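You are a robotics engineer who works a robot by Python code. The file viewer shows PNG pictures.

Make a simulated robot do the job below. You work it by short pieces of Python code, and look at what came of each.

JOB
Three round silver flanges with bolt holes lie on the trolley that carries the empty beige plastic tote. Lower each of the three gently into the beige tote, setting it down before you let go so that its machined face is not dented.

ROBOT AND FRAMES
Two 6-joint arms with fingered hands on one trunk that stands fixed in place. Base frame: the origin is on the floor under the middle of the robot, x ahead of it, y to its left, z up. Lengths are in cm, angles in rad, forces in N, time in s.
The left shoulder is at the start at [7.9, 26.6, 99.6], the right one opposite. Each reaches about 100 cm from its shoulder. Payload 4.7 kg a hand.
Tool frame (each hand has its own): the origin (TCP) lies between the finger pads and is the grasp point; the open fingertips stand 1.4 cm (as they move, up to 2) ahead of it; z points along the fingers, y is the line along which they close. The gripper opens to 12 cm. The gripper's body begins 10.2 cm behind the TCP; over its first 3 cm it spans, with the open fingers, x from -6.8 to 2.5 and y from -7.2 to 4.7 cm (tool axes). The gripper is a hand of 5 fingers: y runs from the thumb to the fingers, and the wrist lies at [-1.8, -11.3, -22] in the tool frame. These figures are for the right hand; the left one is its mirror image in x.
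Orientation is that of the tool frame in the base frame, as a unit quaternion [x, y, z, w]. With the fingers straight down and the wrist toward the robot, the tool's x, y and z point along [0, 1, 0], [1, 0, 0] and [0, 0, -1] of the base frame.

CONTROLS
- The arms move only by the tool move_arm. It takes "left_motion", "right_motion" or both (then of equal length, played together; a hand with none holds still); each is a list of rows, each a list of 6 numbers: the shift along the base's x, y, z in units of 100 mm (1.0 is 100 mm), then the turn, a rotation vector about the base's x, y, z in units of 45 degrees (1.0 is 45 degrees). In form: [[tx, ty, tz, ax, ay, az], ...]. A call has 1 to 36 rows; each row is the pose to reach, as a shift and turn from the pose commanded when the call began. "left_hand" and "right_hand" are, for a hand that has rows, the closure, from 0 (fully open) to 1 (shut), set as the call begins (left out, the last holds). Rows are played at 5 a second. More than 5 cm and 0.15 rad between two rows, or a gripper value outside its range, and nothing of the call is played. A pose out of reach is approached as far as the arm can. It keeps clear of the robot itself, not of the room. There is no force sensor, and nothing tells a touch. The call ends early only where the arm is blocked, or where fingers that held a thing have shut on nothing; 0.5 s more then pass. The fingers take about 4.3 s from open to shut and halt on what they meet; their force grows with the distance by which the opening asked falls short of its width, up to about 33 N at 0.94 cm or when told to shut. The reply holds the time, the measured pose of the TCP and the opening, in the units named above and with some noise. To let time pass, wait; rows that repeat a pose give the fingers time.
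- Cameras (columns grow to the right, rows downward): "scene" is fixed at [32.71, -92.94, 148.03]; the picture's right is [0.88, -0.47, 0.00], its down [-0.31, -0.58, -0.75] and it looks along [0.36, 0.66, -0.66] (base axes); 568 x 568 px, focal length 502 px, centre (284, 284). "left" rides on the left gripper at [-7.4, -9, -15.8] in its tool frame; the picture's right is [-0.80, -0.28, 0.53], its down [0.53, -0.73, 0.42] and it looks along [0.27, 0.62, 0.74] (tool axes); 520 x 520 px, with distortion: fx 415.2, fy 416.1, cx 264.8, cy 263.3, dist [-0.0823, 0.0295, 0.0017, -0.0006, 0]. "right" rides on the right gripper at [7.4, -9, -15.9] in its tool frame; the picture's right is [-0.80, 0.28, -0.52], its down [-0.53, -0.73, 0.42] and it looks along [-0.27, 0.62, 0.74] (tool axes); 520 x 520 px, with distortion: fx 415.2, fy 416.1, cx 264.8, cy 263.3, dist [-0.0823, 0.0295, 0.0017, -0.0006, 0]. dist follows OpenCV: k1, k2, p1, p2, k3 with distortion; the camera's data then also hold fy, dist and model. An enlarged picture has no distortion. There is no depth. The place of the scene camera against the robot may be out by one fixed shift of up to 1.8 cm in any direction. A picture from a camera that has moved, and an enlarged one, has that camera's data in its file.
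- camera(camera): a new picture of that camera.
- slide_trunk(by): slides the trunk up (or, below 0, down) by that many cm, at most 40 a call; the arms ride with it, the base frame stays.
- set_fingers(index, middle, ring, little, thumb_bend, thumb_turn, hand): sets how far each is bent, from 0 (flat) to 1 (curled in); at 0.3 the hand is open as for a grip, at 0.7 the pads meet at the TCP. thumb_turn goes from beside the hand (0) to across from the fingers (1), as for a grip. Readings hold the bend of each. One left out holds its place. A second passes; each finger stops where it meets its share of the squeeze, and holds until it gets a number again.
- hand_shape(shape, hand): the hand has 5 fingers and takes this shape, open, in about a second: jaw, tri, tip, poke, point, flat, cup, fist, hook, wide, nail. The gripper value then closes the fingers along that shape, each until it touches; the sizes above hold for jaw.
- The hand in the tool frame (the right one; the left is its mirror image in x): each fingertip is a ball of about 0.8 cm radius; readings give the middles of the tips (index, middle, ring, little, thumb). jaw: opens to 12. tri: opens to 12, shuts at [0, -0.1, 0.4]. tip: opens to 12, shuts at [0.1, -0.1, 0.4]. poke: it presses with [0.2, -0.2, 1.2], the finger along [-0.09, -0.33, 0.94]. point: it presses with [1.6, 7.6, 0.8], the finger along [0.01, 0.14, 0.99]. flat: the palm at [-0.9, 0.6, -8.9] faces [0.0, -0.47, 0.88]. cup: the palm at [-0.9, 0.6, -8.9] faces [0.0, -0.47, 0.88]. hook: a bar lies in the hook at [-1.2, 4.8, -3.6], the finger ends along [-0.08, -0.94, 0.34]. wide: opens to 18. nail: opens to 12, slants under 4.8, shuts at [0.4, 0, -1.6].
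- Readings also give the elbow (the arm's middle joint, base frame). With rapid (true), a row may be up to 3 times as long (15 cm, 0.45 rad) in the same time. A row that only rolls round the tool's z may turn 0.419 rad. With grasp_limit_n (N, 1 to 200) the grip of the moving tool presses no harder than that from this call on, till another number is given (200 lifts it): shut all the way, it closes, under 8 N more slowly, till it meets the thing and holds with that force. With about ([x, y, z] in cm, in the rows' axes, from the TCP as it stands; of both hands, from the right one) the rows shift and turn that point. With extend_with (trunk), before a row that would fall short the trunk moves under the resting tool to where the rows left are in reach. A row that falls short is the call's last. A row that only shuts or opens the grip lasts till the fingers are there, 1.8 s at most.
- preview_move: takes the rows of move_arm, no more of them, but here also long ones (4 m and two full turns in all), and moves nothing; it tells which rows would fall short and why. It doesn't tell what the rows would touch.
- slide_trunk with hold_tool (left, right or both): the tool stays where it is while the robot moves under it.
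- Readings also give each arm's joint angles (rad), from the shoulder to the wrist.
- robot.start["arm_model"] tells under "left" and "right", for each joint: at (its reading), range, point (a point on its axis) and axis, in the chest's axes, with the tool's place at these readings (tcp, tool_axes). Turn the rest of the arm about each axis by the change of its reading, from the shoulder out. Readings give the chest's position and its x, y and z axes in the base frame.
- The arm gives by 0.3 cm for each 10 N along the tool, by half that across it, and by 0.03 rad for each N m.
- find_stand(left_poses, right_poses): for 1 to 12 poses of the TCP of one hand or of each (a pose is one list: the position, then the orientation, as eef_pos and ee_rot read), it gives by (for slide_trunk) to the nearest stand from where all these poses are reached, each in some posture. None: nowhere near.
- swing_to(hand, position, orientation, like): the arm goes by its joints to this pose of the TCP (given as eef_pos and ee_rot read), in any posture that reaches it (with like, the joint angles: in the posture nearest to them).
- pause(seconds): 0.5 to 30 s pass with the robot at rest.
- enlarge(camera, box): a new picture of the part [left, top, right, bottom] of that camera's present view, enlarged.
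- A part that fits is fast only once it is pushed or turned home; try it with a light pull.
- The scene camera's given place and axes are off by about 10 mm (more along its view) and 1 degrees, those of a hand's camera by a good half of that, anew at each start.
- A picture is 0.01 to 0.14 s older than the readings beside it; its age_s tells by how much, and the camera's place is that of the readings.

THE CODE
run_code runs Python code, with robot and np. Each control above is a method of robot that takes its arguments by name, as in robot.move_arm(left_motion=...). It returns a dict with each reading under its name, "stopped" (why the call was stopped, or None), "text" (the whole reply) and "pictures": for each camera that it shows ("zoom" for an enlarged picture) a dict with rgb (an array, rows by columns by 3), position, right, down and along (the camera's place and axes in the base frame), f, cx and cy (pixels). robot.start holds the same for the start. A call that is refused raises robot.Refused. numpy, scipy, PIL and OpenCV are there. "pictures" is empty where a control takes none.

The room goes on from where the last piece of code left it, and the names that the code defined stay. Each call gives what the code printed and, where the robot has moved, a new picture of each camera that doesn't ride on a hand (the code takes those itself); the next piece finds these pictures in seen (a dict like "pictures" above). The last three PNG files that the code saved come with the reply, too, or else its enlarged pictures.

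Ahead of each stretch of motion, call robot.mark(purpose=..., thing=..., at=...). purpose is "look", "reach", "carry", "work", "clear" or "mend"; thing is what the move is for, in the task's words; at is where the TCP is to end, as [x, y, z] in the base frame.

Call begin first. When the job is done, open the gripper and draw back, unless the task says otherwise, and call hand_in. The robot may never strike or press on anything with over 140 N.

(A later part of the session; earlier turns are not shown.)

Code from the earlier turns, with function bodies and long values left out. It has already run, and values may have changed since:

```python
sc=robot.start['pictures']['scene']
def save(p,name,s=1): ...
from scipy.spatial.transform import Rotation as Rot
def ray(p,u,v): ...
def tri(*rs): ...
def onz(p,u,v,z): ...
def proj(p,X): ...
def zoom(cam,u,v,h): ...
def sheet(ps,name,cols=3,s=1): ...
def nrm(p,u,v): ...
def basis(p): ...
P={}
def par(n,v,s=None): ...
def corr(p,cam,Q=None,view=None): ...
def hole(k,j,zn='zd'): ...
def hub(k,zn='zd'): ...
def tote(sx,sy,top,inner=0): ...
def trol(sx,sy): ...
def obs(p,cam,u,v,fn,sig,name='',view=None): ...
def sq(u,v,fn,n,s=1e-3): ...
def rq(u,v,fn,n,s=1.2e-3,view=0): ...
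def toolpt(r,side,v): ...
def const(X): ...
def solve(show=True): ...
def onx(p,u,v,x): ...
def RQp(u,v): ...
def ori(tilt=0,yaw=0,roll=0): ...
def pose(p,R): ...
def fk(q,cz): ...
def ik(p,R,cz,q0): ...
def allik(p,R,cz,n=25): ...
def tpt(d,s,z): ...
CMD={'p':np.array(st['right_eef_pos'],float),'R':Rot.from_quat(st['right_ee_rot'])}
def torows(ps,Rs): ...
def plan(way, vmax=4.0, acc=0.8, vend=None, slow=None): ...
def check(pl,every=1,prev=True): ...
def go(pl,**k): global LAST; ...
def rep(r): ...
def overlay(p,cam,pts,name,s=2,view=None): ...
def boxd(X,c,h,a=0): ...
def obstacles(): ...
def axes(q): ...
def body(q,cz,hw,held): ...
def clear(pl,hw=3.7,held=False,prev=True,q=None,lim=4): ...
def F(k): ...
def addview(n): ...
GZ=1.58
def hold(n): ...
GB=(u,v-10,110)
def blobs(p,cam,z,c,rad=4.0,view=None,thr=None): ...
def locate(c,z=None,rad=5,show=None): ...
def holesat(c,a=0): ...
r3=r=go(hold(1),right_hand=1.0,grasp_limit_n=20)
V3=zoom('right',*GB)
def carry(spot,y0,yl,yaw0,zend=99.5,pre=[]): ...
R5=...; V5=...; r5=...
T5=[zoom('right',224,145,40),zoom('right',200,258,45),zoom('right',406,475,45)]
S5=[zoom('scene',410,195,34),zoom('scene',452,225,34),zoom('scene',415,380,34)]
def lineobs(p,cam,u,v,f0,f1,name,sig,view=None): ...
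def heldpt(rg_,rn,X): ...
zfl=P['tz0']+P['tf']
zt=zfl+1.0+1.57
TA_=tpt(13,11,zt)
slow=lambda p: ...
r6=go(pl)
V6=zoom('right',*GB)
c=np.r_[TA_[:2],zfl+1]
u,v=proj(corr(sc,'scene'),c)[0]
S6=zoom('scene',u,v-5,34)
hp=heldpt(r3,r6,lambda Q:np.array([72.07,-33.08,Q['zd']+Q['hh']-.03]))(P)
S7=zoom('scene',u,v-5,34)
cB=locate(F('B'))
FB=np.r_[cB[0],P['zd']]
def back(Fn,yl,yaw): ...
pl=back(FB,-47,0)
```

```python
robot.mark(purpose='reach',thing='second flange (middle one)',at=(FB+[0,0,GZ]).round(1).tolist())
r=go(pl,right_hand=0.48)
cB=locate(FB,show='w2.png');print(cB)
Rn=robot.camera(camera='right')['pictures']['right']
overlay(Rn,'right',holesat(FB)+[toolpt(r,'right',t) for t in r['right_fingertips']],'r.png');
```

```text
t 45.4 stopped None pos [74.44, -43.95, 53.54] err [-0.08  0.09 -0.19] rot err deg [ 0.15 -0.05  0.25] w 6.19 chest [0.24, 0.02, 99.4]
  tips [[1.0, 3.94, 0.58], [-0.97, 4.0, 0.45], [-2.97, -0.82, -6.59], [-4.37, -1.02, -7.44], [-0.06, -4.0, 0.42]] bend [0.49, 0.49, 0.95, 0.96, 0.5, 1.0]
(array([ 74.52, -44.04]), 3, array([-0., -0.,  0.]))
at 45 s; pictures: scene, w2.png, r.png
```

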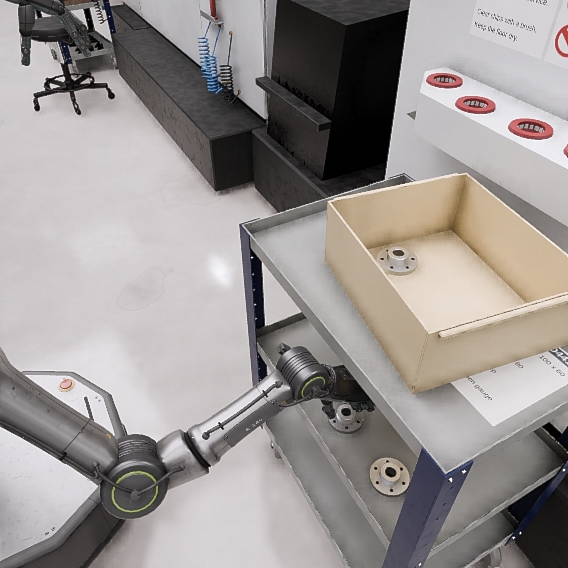

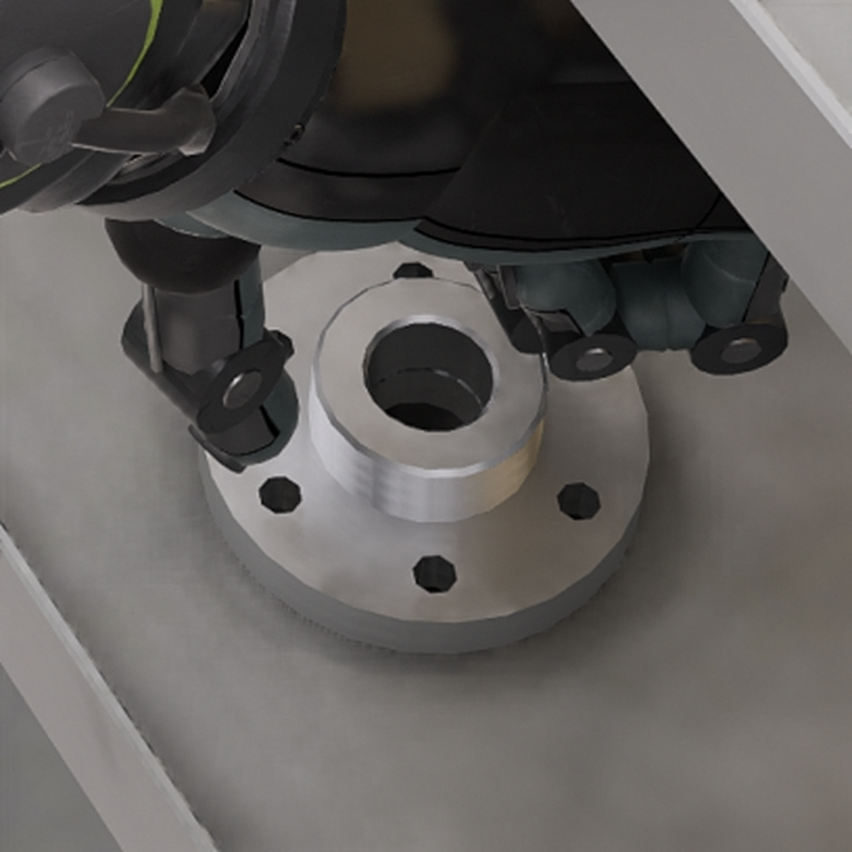

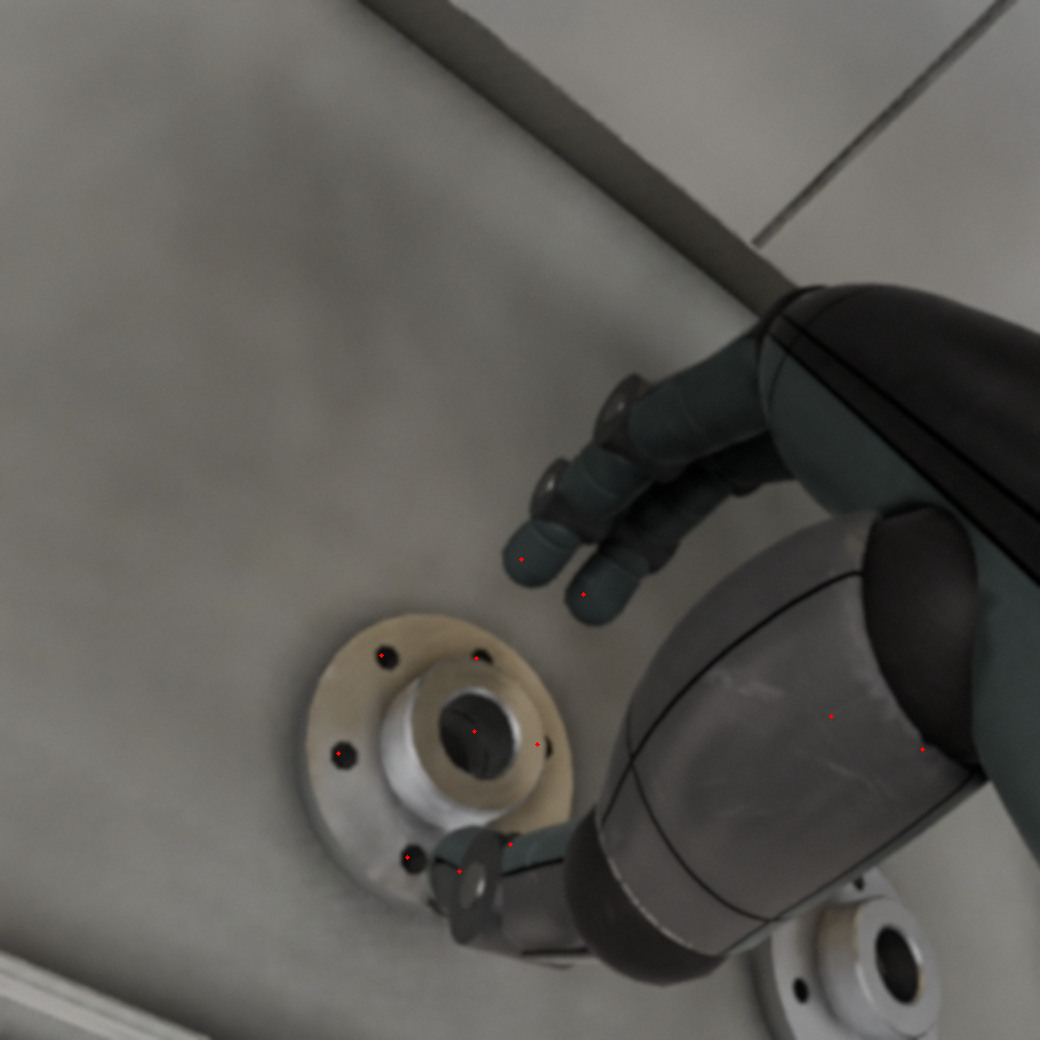

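```python
def grasp(Fn,yaw,off):
    g=Fn+np.array(off)+[0,0,GZ]
    r=go(plan([(g,ori(1,yaw),0)],vmax=1.0,acc=.35),right_hand=0.53)
    c=locate(Fn,show='w2.png');print(c)
    if c[0] is not None and c[1]>=2 and np.linalg.norm(c[0]-Fn[:2])<.2 and r['stopped'] is None and np.linalg.norm(np.array(r['right_eef_pos'])-g)<.35:
        r=go(hold(1),right_hand=1.0,grasp_limit_n=20)
    print([toolpt(r,'right',r['right_fingertips'][i])-Fn for i in (0,1,4)])
    V=zoom('right',*GB);sheet([V3,V],'v2.png',2,1.5)
    return r,V
rB,VB=grasp(FB,0,[.08,-.05,.03])
```

```text
t 46.9 stopped None pos [74.56, -44.02, 51.13] err [-0.04  0.07 -0.01] rot err deg [-0.16  0.03 -0.16] w 5.56 chest [0.24, 0.02, 99.4]
  tips [[0.89, 3.6, 0.47], [-0.95, 3.7, 0.39], [-2.88, -0.75, -6.57], [-4.28, -0.94, -7.23], [0.02, -3.83, 0.46]] bend [0.51, 0.51, 0.95, 0.96, 0.51, 1.0]
(array([ 74.51, -44.04]), 2, array([0., 0.]))
t 49.3 stopped None pos [74.55, -44.03, 51.09] err [-0.05  0.06 -0.05] rot err deg [-0.16 -0.13 -0.16] w 3.23 chest [0.25, 0.02, 99.4]
  tips [[1.08, 2.19, 0.49], [-0.97, 2.32, 0.45], [-2.93, -0.65, -7.64], [-4.25, -0.8, -8.29], [-0.01, -2.85, 0.29]] bend [0.61, 0.61, 1.0, 1.0, 0.57, 1.0]
[array([2.24, 1.09, 1.11]), array([ 2.36, -0.96,  1.16]), array([-2.81,  0.01,  1.21])]
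at 49 s; pictures: scene, w2.png, v2.png
```

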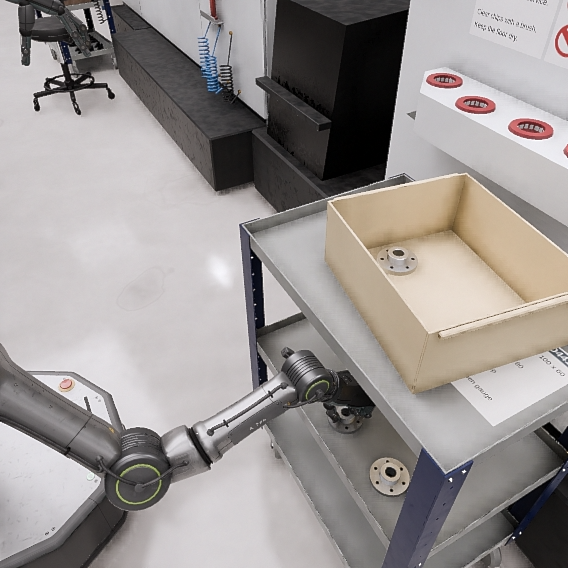

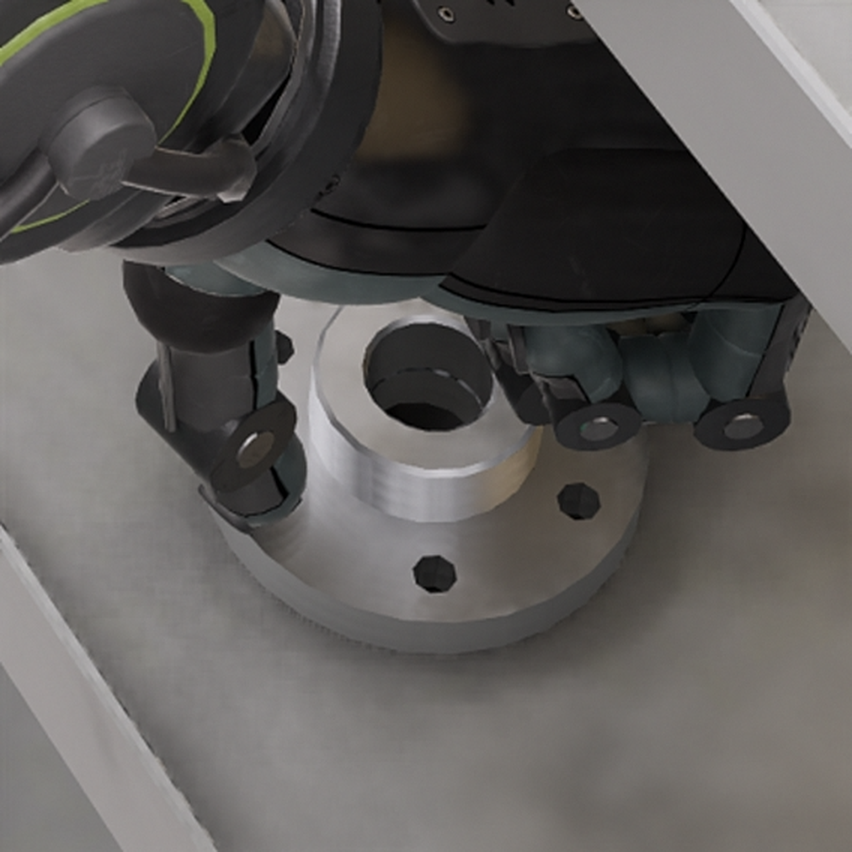

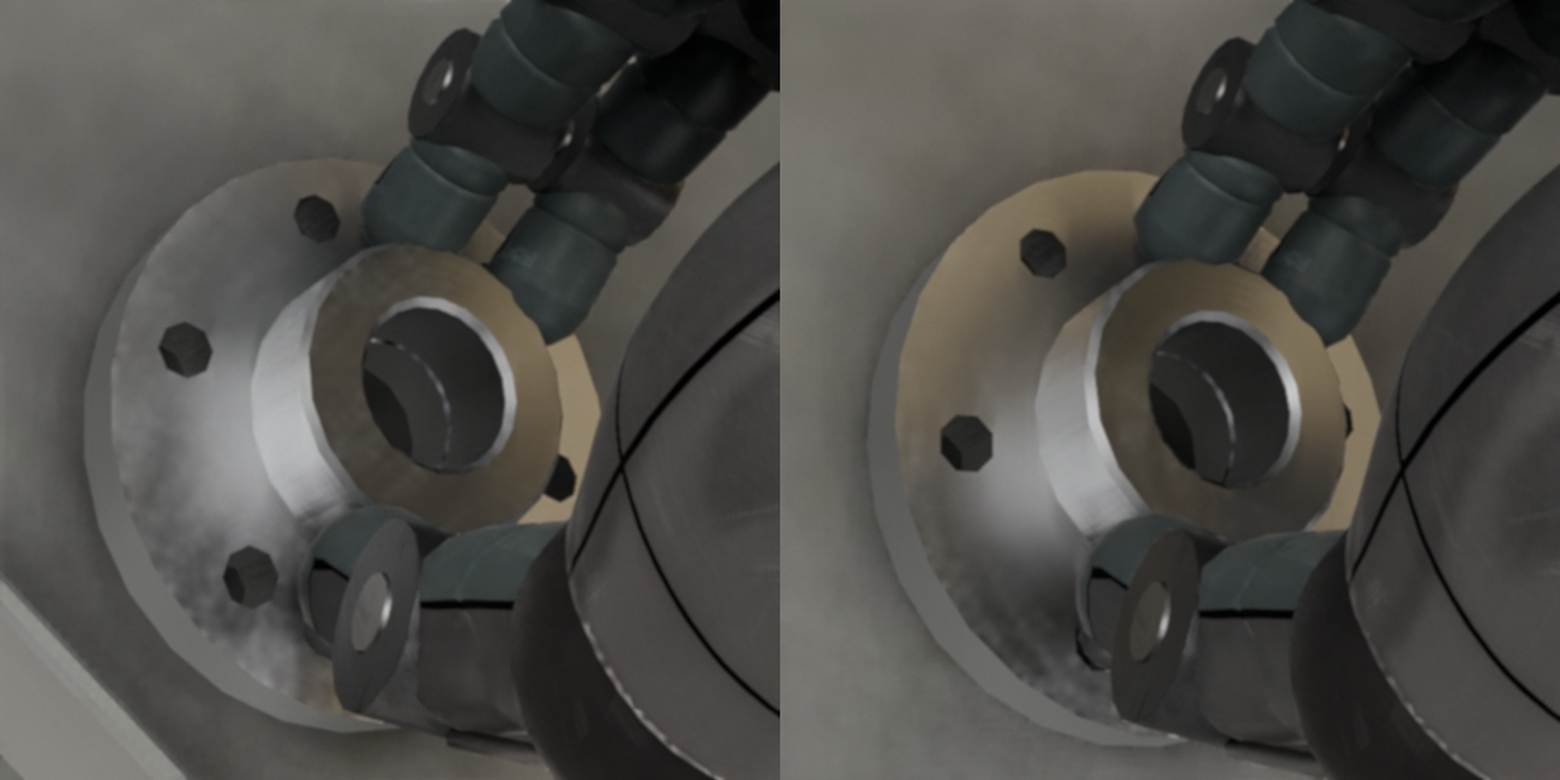

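```python
TB_=tpt(13,1.7,zt)
def carry2(spot,yl,yaw,zend=99.5):
    top=np.r_[spot[:2],zend];p0=CMD['p'].copy()
    return plan([(p0+[0,0,2],ori(1,yaw),1),(p0+[-1.2,0,5.7],ori(5,yaw),2.5),([56.5,p0[1]+(yl-p0[1])*.3,59],ori(5,yaw),7),([56.8,yl,82],ori(6,yaw),8),([61,yl,102.3],ori(7,yaw),11),(top+[-5,(yl-top[1])*.3,102-zend],ori(5,-7),4),(top,ori(4,-9),0)],vmax=3.5,acc=.55,slow=lambda p:.6+.3*np.linalg.norm(p-p0))
pl=carry2(TB_,-49,0)
clear(pl,hw=1.9,held=True,lim=4.5);print(pl[0][:12])
```

```text
rows 33 | q2 max 1.36 elbow 0.89..2.14 pitch min -1.88 max step 0.13
   flange-midrim 2.3@5; wrist-toptray 2.6@3; wrist-toprim 2.6@3; flange-toteF 2.6@26; palm-toprim 3.3@15; palm-toptray 3.5@14; thumb-midrim 3.7@6; flange-toprim 3.7@18; thumb-toteF 4.1@26; flange-toptray 4.2@17; cuff-toptray 4.3@4; cuff-toprim 4.3@4
   every row is in reach
right fingertips at the last pose, as now bent (base frame): [[90.0, -44.8, 99.2], [89.7, -46.9, 99.2], [85.9, -48.2, 107.0], [85.5, -49.6, 107.7], [84.8, -45.1, 99.0]]
[[ 74.6  -44.09  51.42]
 [ 74.6  -44.09  52.17]
 [ 74.51 -44.09  53.2 ]
 [ 74.15 -44.09  54.53]
 [ 73.31 -44.12  56.14]
 [ 71.22 -44.28  57.11]
 [ 68.4  -44.53  57.48]
 [ 65.1  -44.82  57.9 ]
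 [ 61.75 -45.13  58.45]
 [ 58.76 -45.56  60.  ]
 [ 56.99 -46.11  62.82]
 [ 56.59 -46.63  66.16]]
at 49 s; pictures: scene
```

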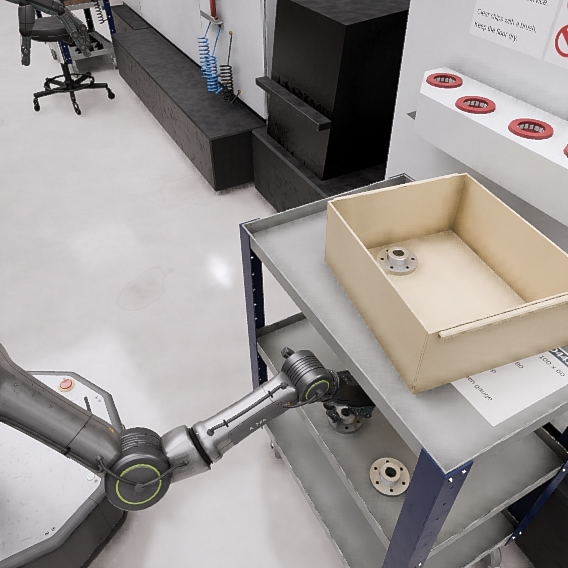

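```python
robot.mark(purpose='carry',thing='second flange into the beige tote',at=TB_.round(1).tolist())
r=go(pl)
VB5=zoom('right',*GB);sheet([VB,VB5],'v2.png',2,1.5)
TP=[tote(a,b,c,1)(P) for a in(-1,1) for b in(-1,1) for c in (0,1)]
def ring(c,z): return [np.array([c[0]+4*np.cos(t),c[1]+4*np.sin(t),z]) for t in np.linspace(0,2*np.pi,16,endpoint=False)]
TC_=tpt(13,-7.6,zt)
overlay(zoom('scene',445,250,122),'scene',TP+ring(TA_,zfl+1)+ring(TB_,zfl+1)+ring(TC_,zfl+1),'w2.png');
```

```text
t 56.9 stopped None pos [87.61, -45.52, 99.57] err [ 0.02 -0.02  0.07] rot err deg [ 0.23 -0.   -0.  ] w 3.04 chest [0.4, -0.06, 99.41]
  tips [[0.99, 2.23, 0.42], [-1.08, 2.29, 0.46], [-2.95, -0.5, -7.76], [-4.43, -0.69, -8.45], [-0.01, -2.85, 0.29]] bend [0.61, 0.61, 1.0, 1.0, 0.57, 1.0]
at 57 s; pictures: scene, v2.png, w2.png
```

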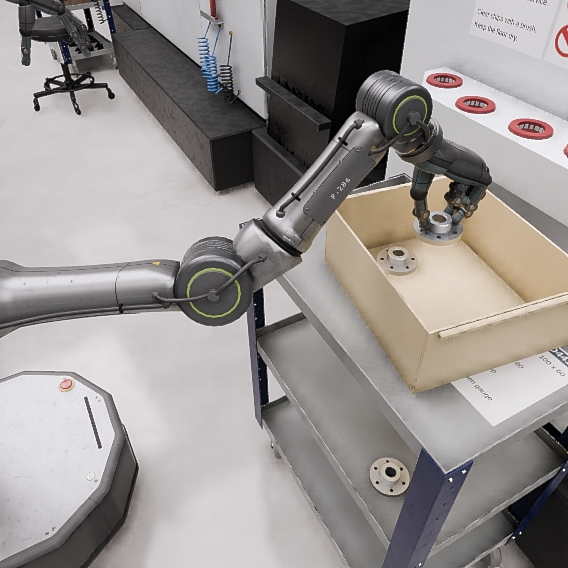

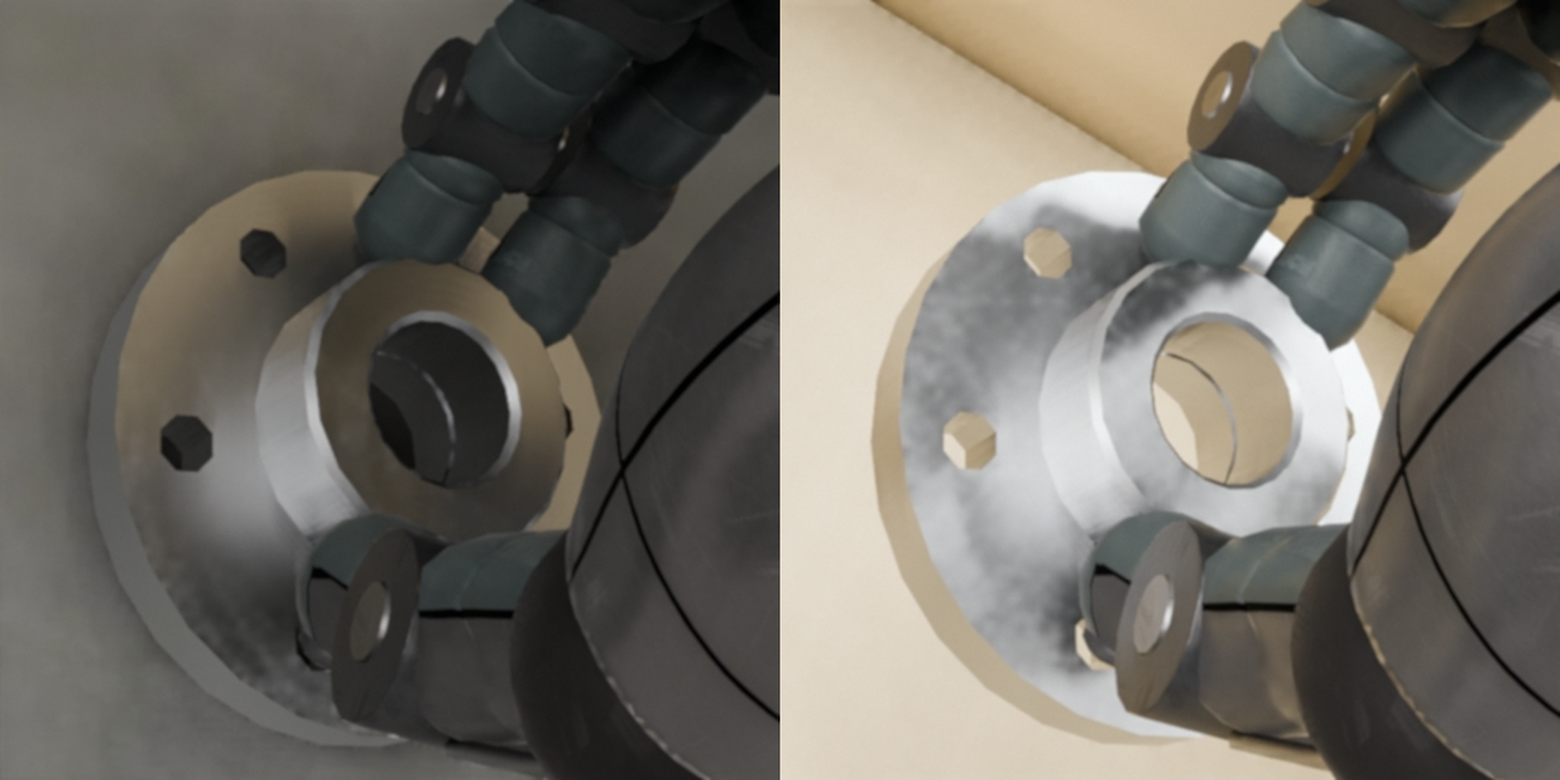

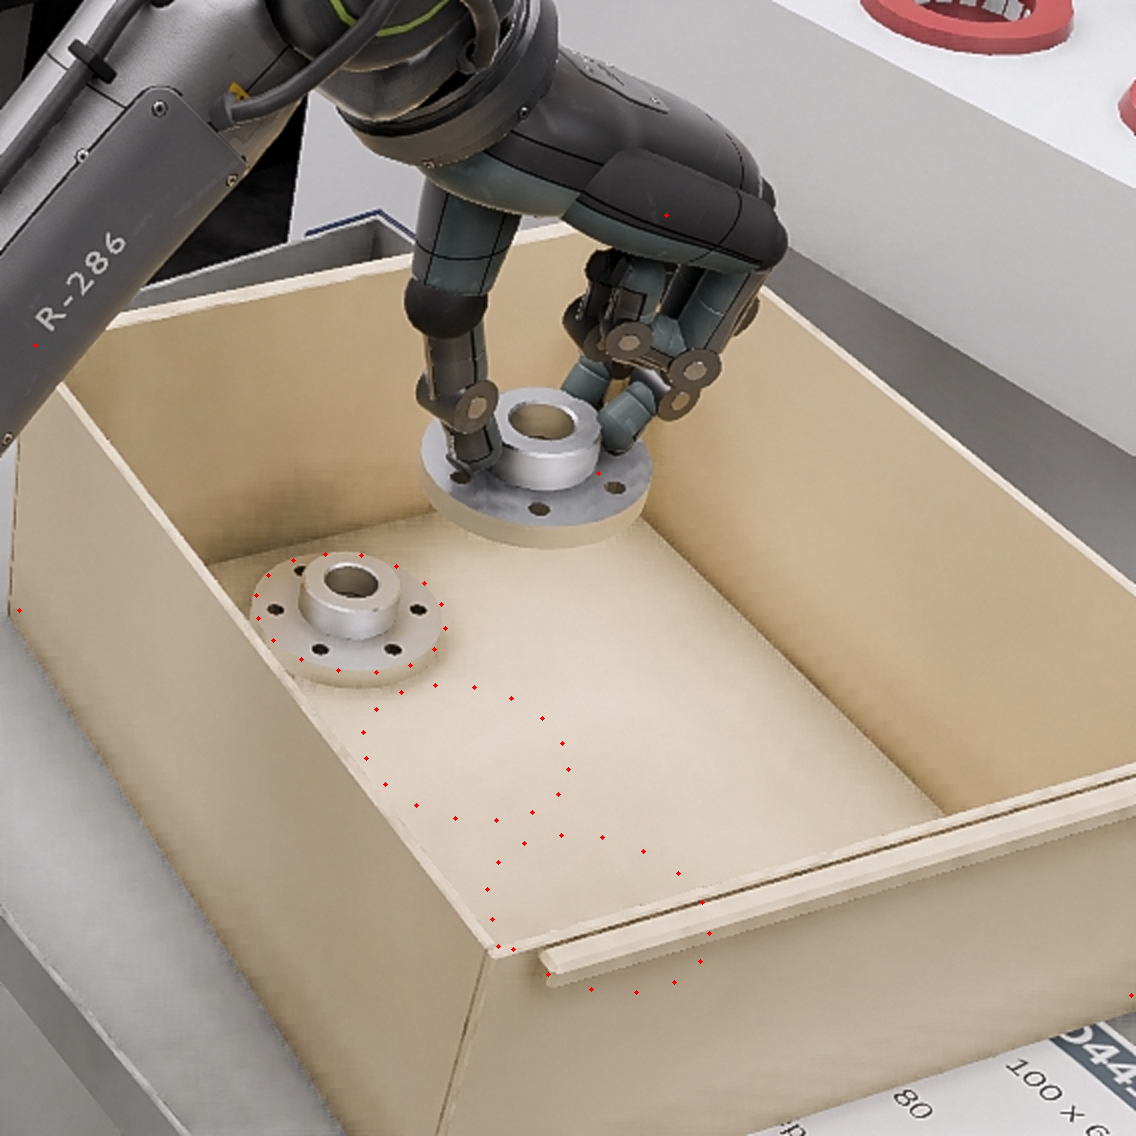

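```python
def setdown(T,Vh):
    pl=plan([(T+[0,0,5],ori(1,-9),3),(T+[0,0,-.25],ori(1,-9),0)],vmax=2.0,acc=.5,slow=slow)
    clear(pl,hw=1.9,held=True,prev=False)
    r=go(pl)
    V=zoom('right',*GB);sheet([Vh,V],'v2.png',2,1.5)
    u,v=proj(corr(sc,'scene'),np.r_[T[:2],zfl+1])[0];S=zoom('scene',u,v-5,38);save(S,'w2.png',1.5)
    return r,V,S,(u,v-5,38)
r,VB6,SB6,boxB=setdown(TB_,VB5)
```

```text
rows 18 | q2 max 0.67 elbow 0.90..0.98 pitch min -1.60 max step 0.03
   flange-toptray -0.5@17; thumb-toptray 0.7@17; fingers-toptray 0.7@17; cuff-toteF 3.3@17; camera-toteF 3.4@17; forearm-toteF 3.9@17
t 60.6 stopped None pos [87.54, -45.66, 85.08] err [-0.05 -0.16  0.28] rot err deg [-0.02 -0.22 -0.08] w 3.05 chest [0.35, 0.04, 99.25]
  tips [[0.99, 2.23, 0.42], [-1.08, 2.29, 0.46], [-2.95, -0.5, -7.76], [-4.43, -0.69, -8.45], [-0.11, -2.83, 0.19]] bend [0.61, 0.61, 1.0, 1.0, 0.57, 1.0]
at 61 s; pictures: scene, v2.png, w2.png
```

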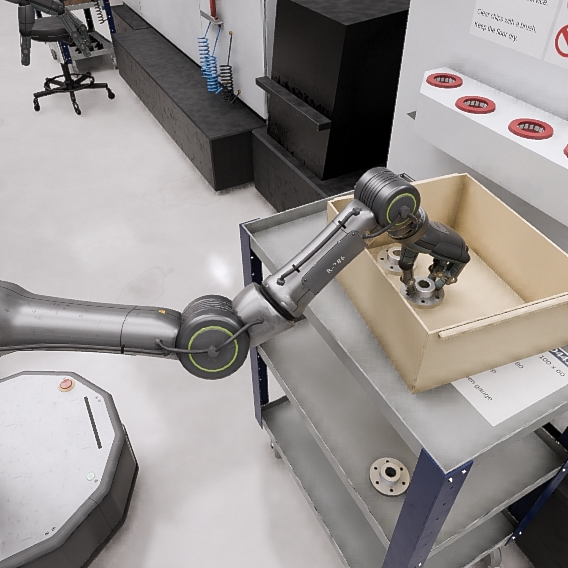

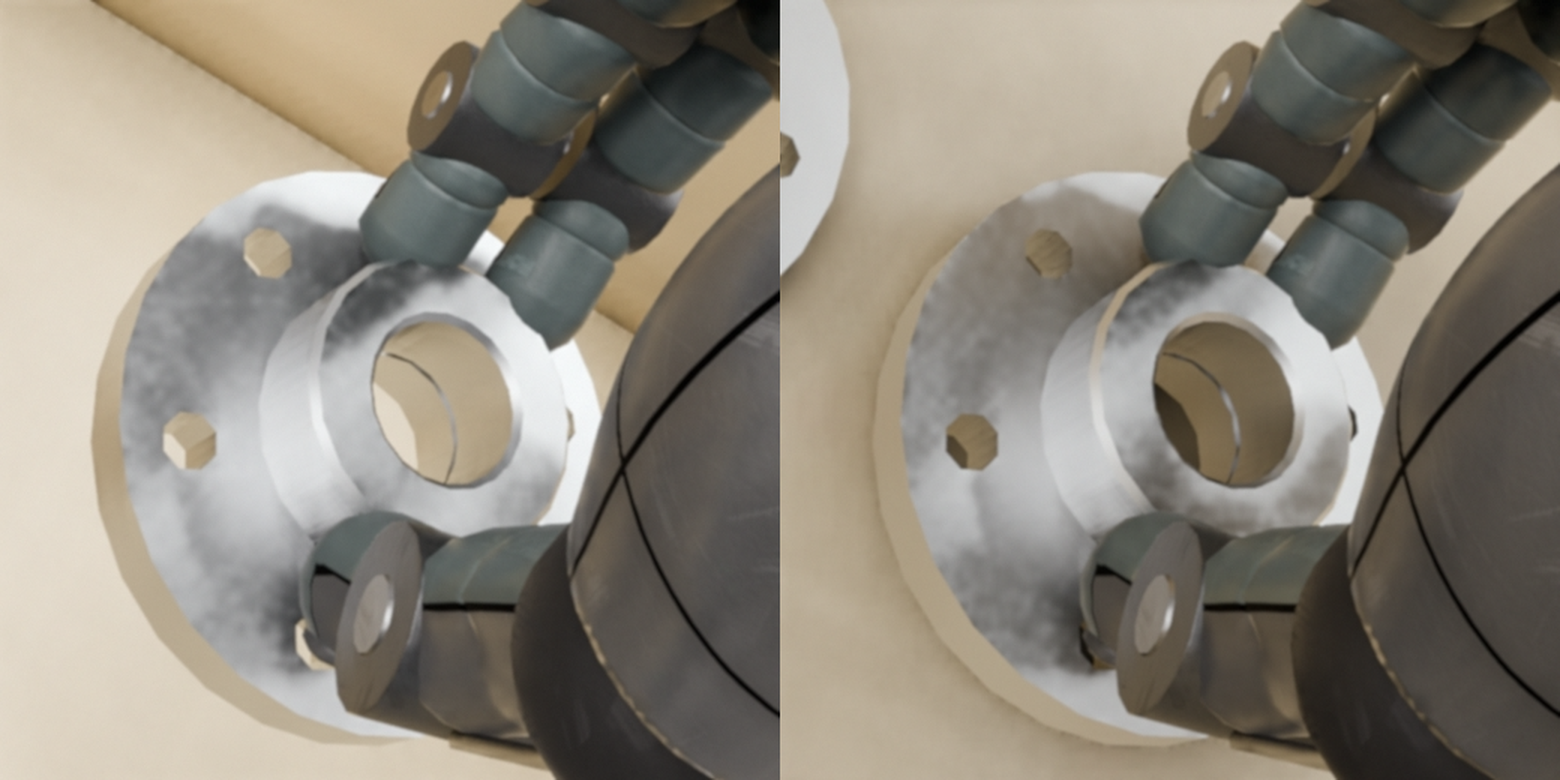

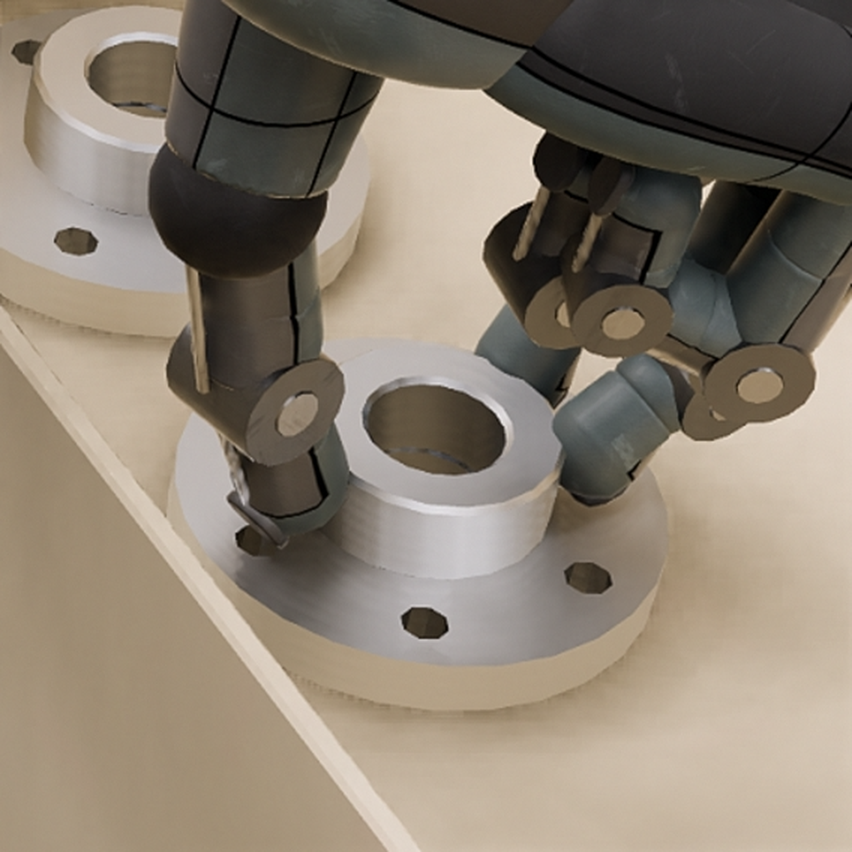

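```python
robot.mark(purpose='clear',thing='second flange',at=(TB_+[0,0,15]).round(1).tolist())
r=go(hold(1),right_hand=0.5)
sheet([SB6,zoom('scene',*boxB)],'w2.png',2,1.4)
cC=locate(F('C'));print(cC)
FC=np.r_[cC[0],P['zd']]
pl=back(FC,-52,-10)
clear(pl,hw=3.1,lim=6);
```

```text
t 62.4 stopped None pos [87.46, -45.52, 84.83] err [-0.13 -0.02  0.03] rot err deg [-0.09 -0.13 -0.08] w 6.04 chest [0.39, 0.04, 99.24]
  tips [[0.98, 3.83, 0.5], [-0.96, 3.84, 0.41], [-2.93, -0.74, -6.73], [-4.26, -0.96, -7.42], [0.01, -3.99, 0.29]] bend [0.5, 0.5, 0.96, 0.96, 0.49, 1.0]
(array([ 74.51, -60.03]), 6, array([ 0.04, -0.01, -0.01,  0.01,  0.01,  0.02]))
rows 30 | q2 max 1.49 elbow 0.92..2.05 pitch min -1.82 max step 0.18
   thumb-toptray 1.0@0; fingers-toptray 1.1@0; thumb-midrim 2.0@26; thumb-toteF 2.7@8; fingers-toteF 3.0@10; cuff-toteF 3.5@0; wrist-toptray 3.6@29; wrist-toprim 3.6@29; camera-toteF 3.7@0; palm-postR 3.8@23; palm-toprim 3.9@17; palm-toptray 4.0@18; fingers-toprim 4.1@14; forearm-toteF 4.2@0; fingers-midrim 4.4@23; palm-toteF 4.5@1; forearm-toptray 5.3@29; forearm-toprim 5.3@29; cuff-toptray 5.8@26; cuff-toprim 5.8@26
   every row is in reach
right fingertips at the last pose, as now bent (base frame): [[78.4, -59.7, 53.5], [78.1, -61.7, 53.6], [72.7, -62.7, 60.4], [72.3, -64.0, 61.0], [70.6, -59.4, 53.2]]
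at 62 s; pictures: scene, w2.png
```

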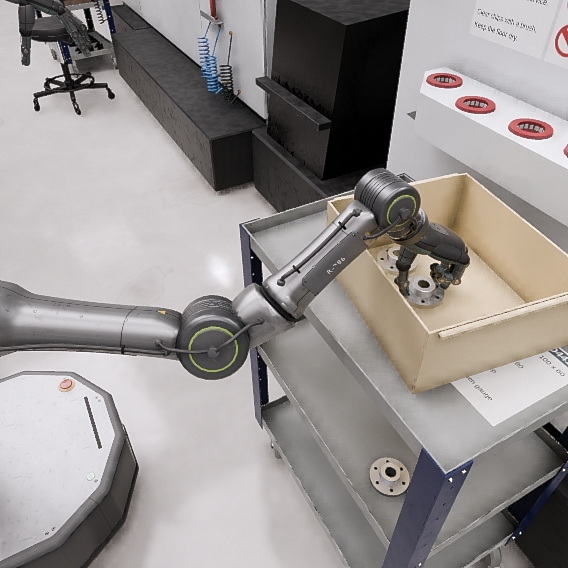

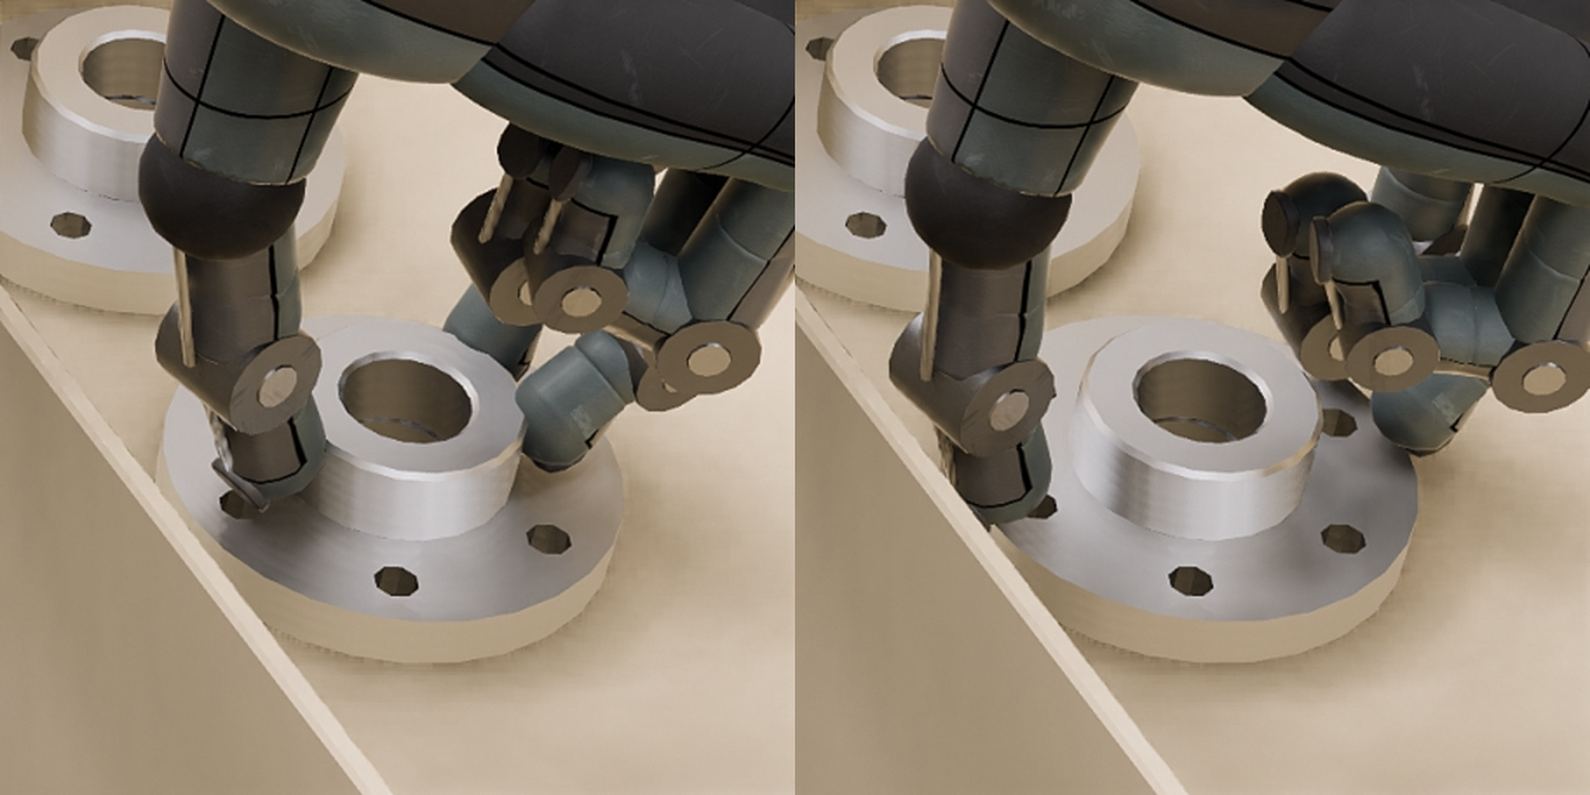

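```python
robot.mark(purpose='reach',thing='third flange (right one)',at=(FC+[0,0,GZ]).round(1).tolist())
r=go(pl,right_hand=0.48)
cC=locate(FC,show='w2.png');print(cC)
Rn=robot.camera(camera='right')['pictures']['right']
overlay(Rn,'right',holesat(FC)+[toolpt(r,'right',t) for t in r['right_fingertips']],'r.png');
```

```text
t 69.4 stopped None pos [74.59, -60.19, 53.7] err [ 0.08 -0.16 -0.03] rot err deg [-0.15 -0.05  0.25] w 6.13 chest [0.27, -0.15, 99.32]
  tips [[0.91, 3.86, 0.44], [-0.96, 3.96, 0.48], [-2.91, -0.79, -6.6], [-4.33, -0.97, -7.33], [0.01, -3.99, 0.29]] bend [0.49, 0.49, 0.95, 0.96, 0.48, 1.0]
(array([ 74.5 , -60.05]), 3, array([ 0.,  0., -0.]))
at 69 s; pictures: scene, w2.png, r.png
```

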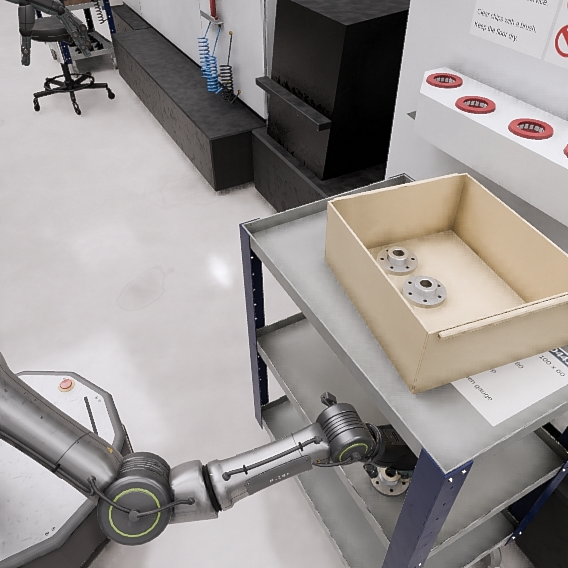

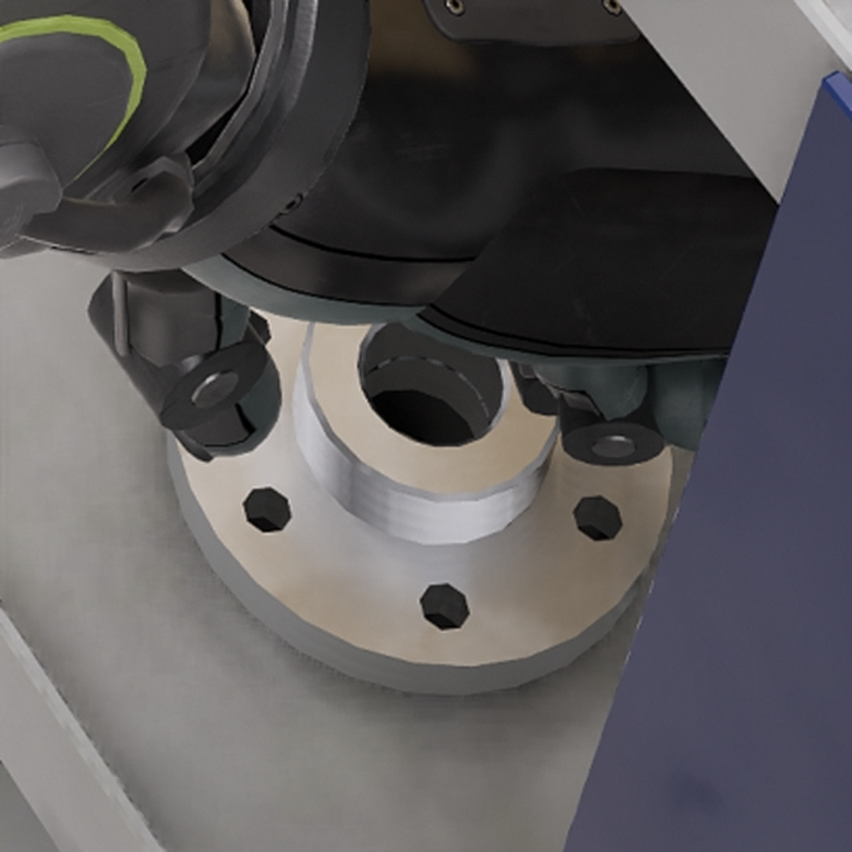

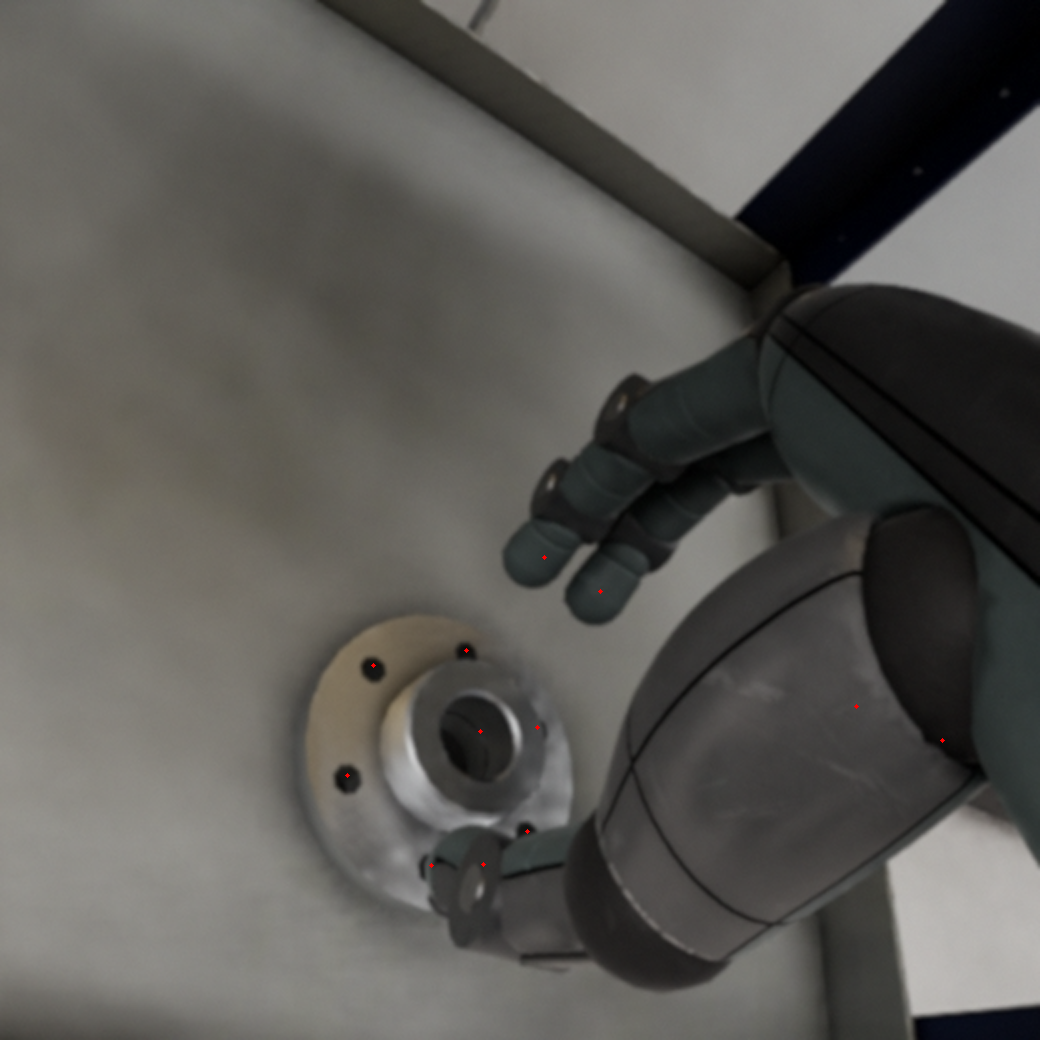

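```python
rC,VC=grasp(FC,-10,[0,0,.02])
TC_=tpt(13,-7.6,zt)
pl=carry2(TC_,-54,-10)
clear(pl,hw=1.9,held=True,lim=4.5);
```

```text
t 71.2 stopped None pos [74.52, -60.04, 51.24] err [ 0.01 -0.01  0.11] rot err deg [ 0.16 -0.07 -0.06] w 5.65 chest [0.27, -0.15, 99.32]
  tips [[1.0, 3.71, 0.53], [-1.03, 3.71, 0.45], [-2.91, -0.79, -6.6], [-4.29, -0.97, -7.48], [0.01, -3.74, 0.28]] bend [0.51, 0.51, 0.95, 0.96, 0.51, 1.0]
(array([ 71.78, -59.87]), 2, array([0.02, 0.02]))
[array([3.85, 0.33, 1.25]), array([ 3.49, -1.67,  1.32]), array([-3.67,  0.65,  1.36])]
rows 32 | q2 max 1.44 elbow 0.74..2.06 pitch min -1.83 max step 0.15
   flange-midrim 2.2@5; flange-toteF 2.6@25; wrist-toptray 2.7@3; wrist-toprim 2.7@3; palm-toprim 2.9@14; palm-toptray 3.2@13; thumb-midrim 3.7@5; flange-toprim 3.7@17; thumb-toteF 4.0@25; flange-toptray 4.3@16; cuff-toptray 4.3@4; cuff-toprim 4.3@4; fingers-toprim 4.4@17
   every row is in reach
right fingertips at the last pose, as now bent (base frame): [[90.0, -54.3, 99.3], [89.7, -56.3, 99.4], [84.5, -57.4, 106.0], [84.0, -58.7, 106.8], [82.5, -54.1, 98.9]]
at 71 s; pictures: scene, w2.png, v2.png
```

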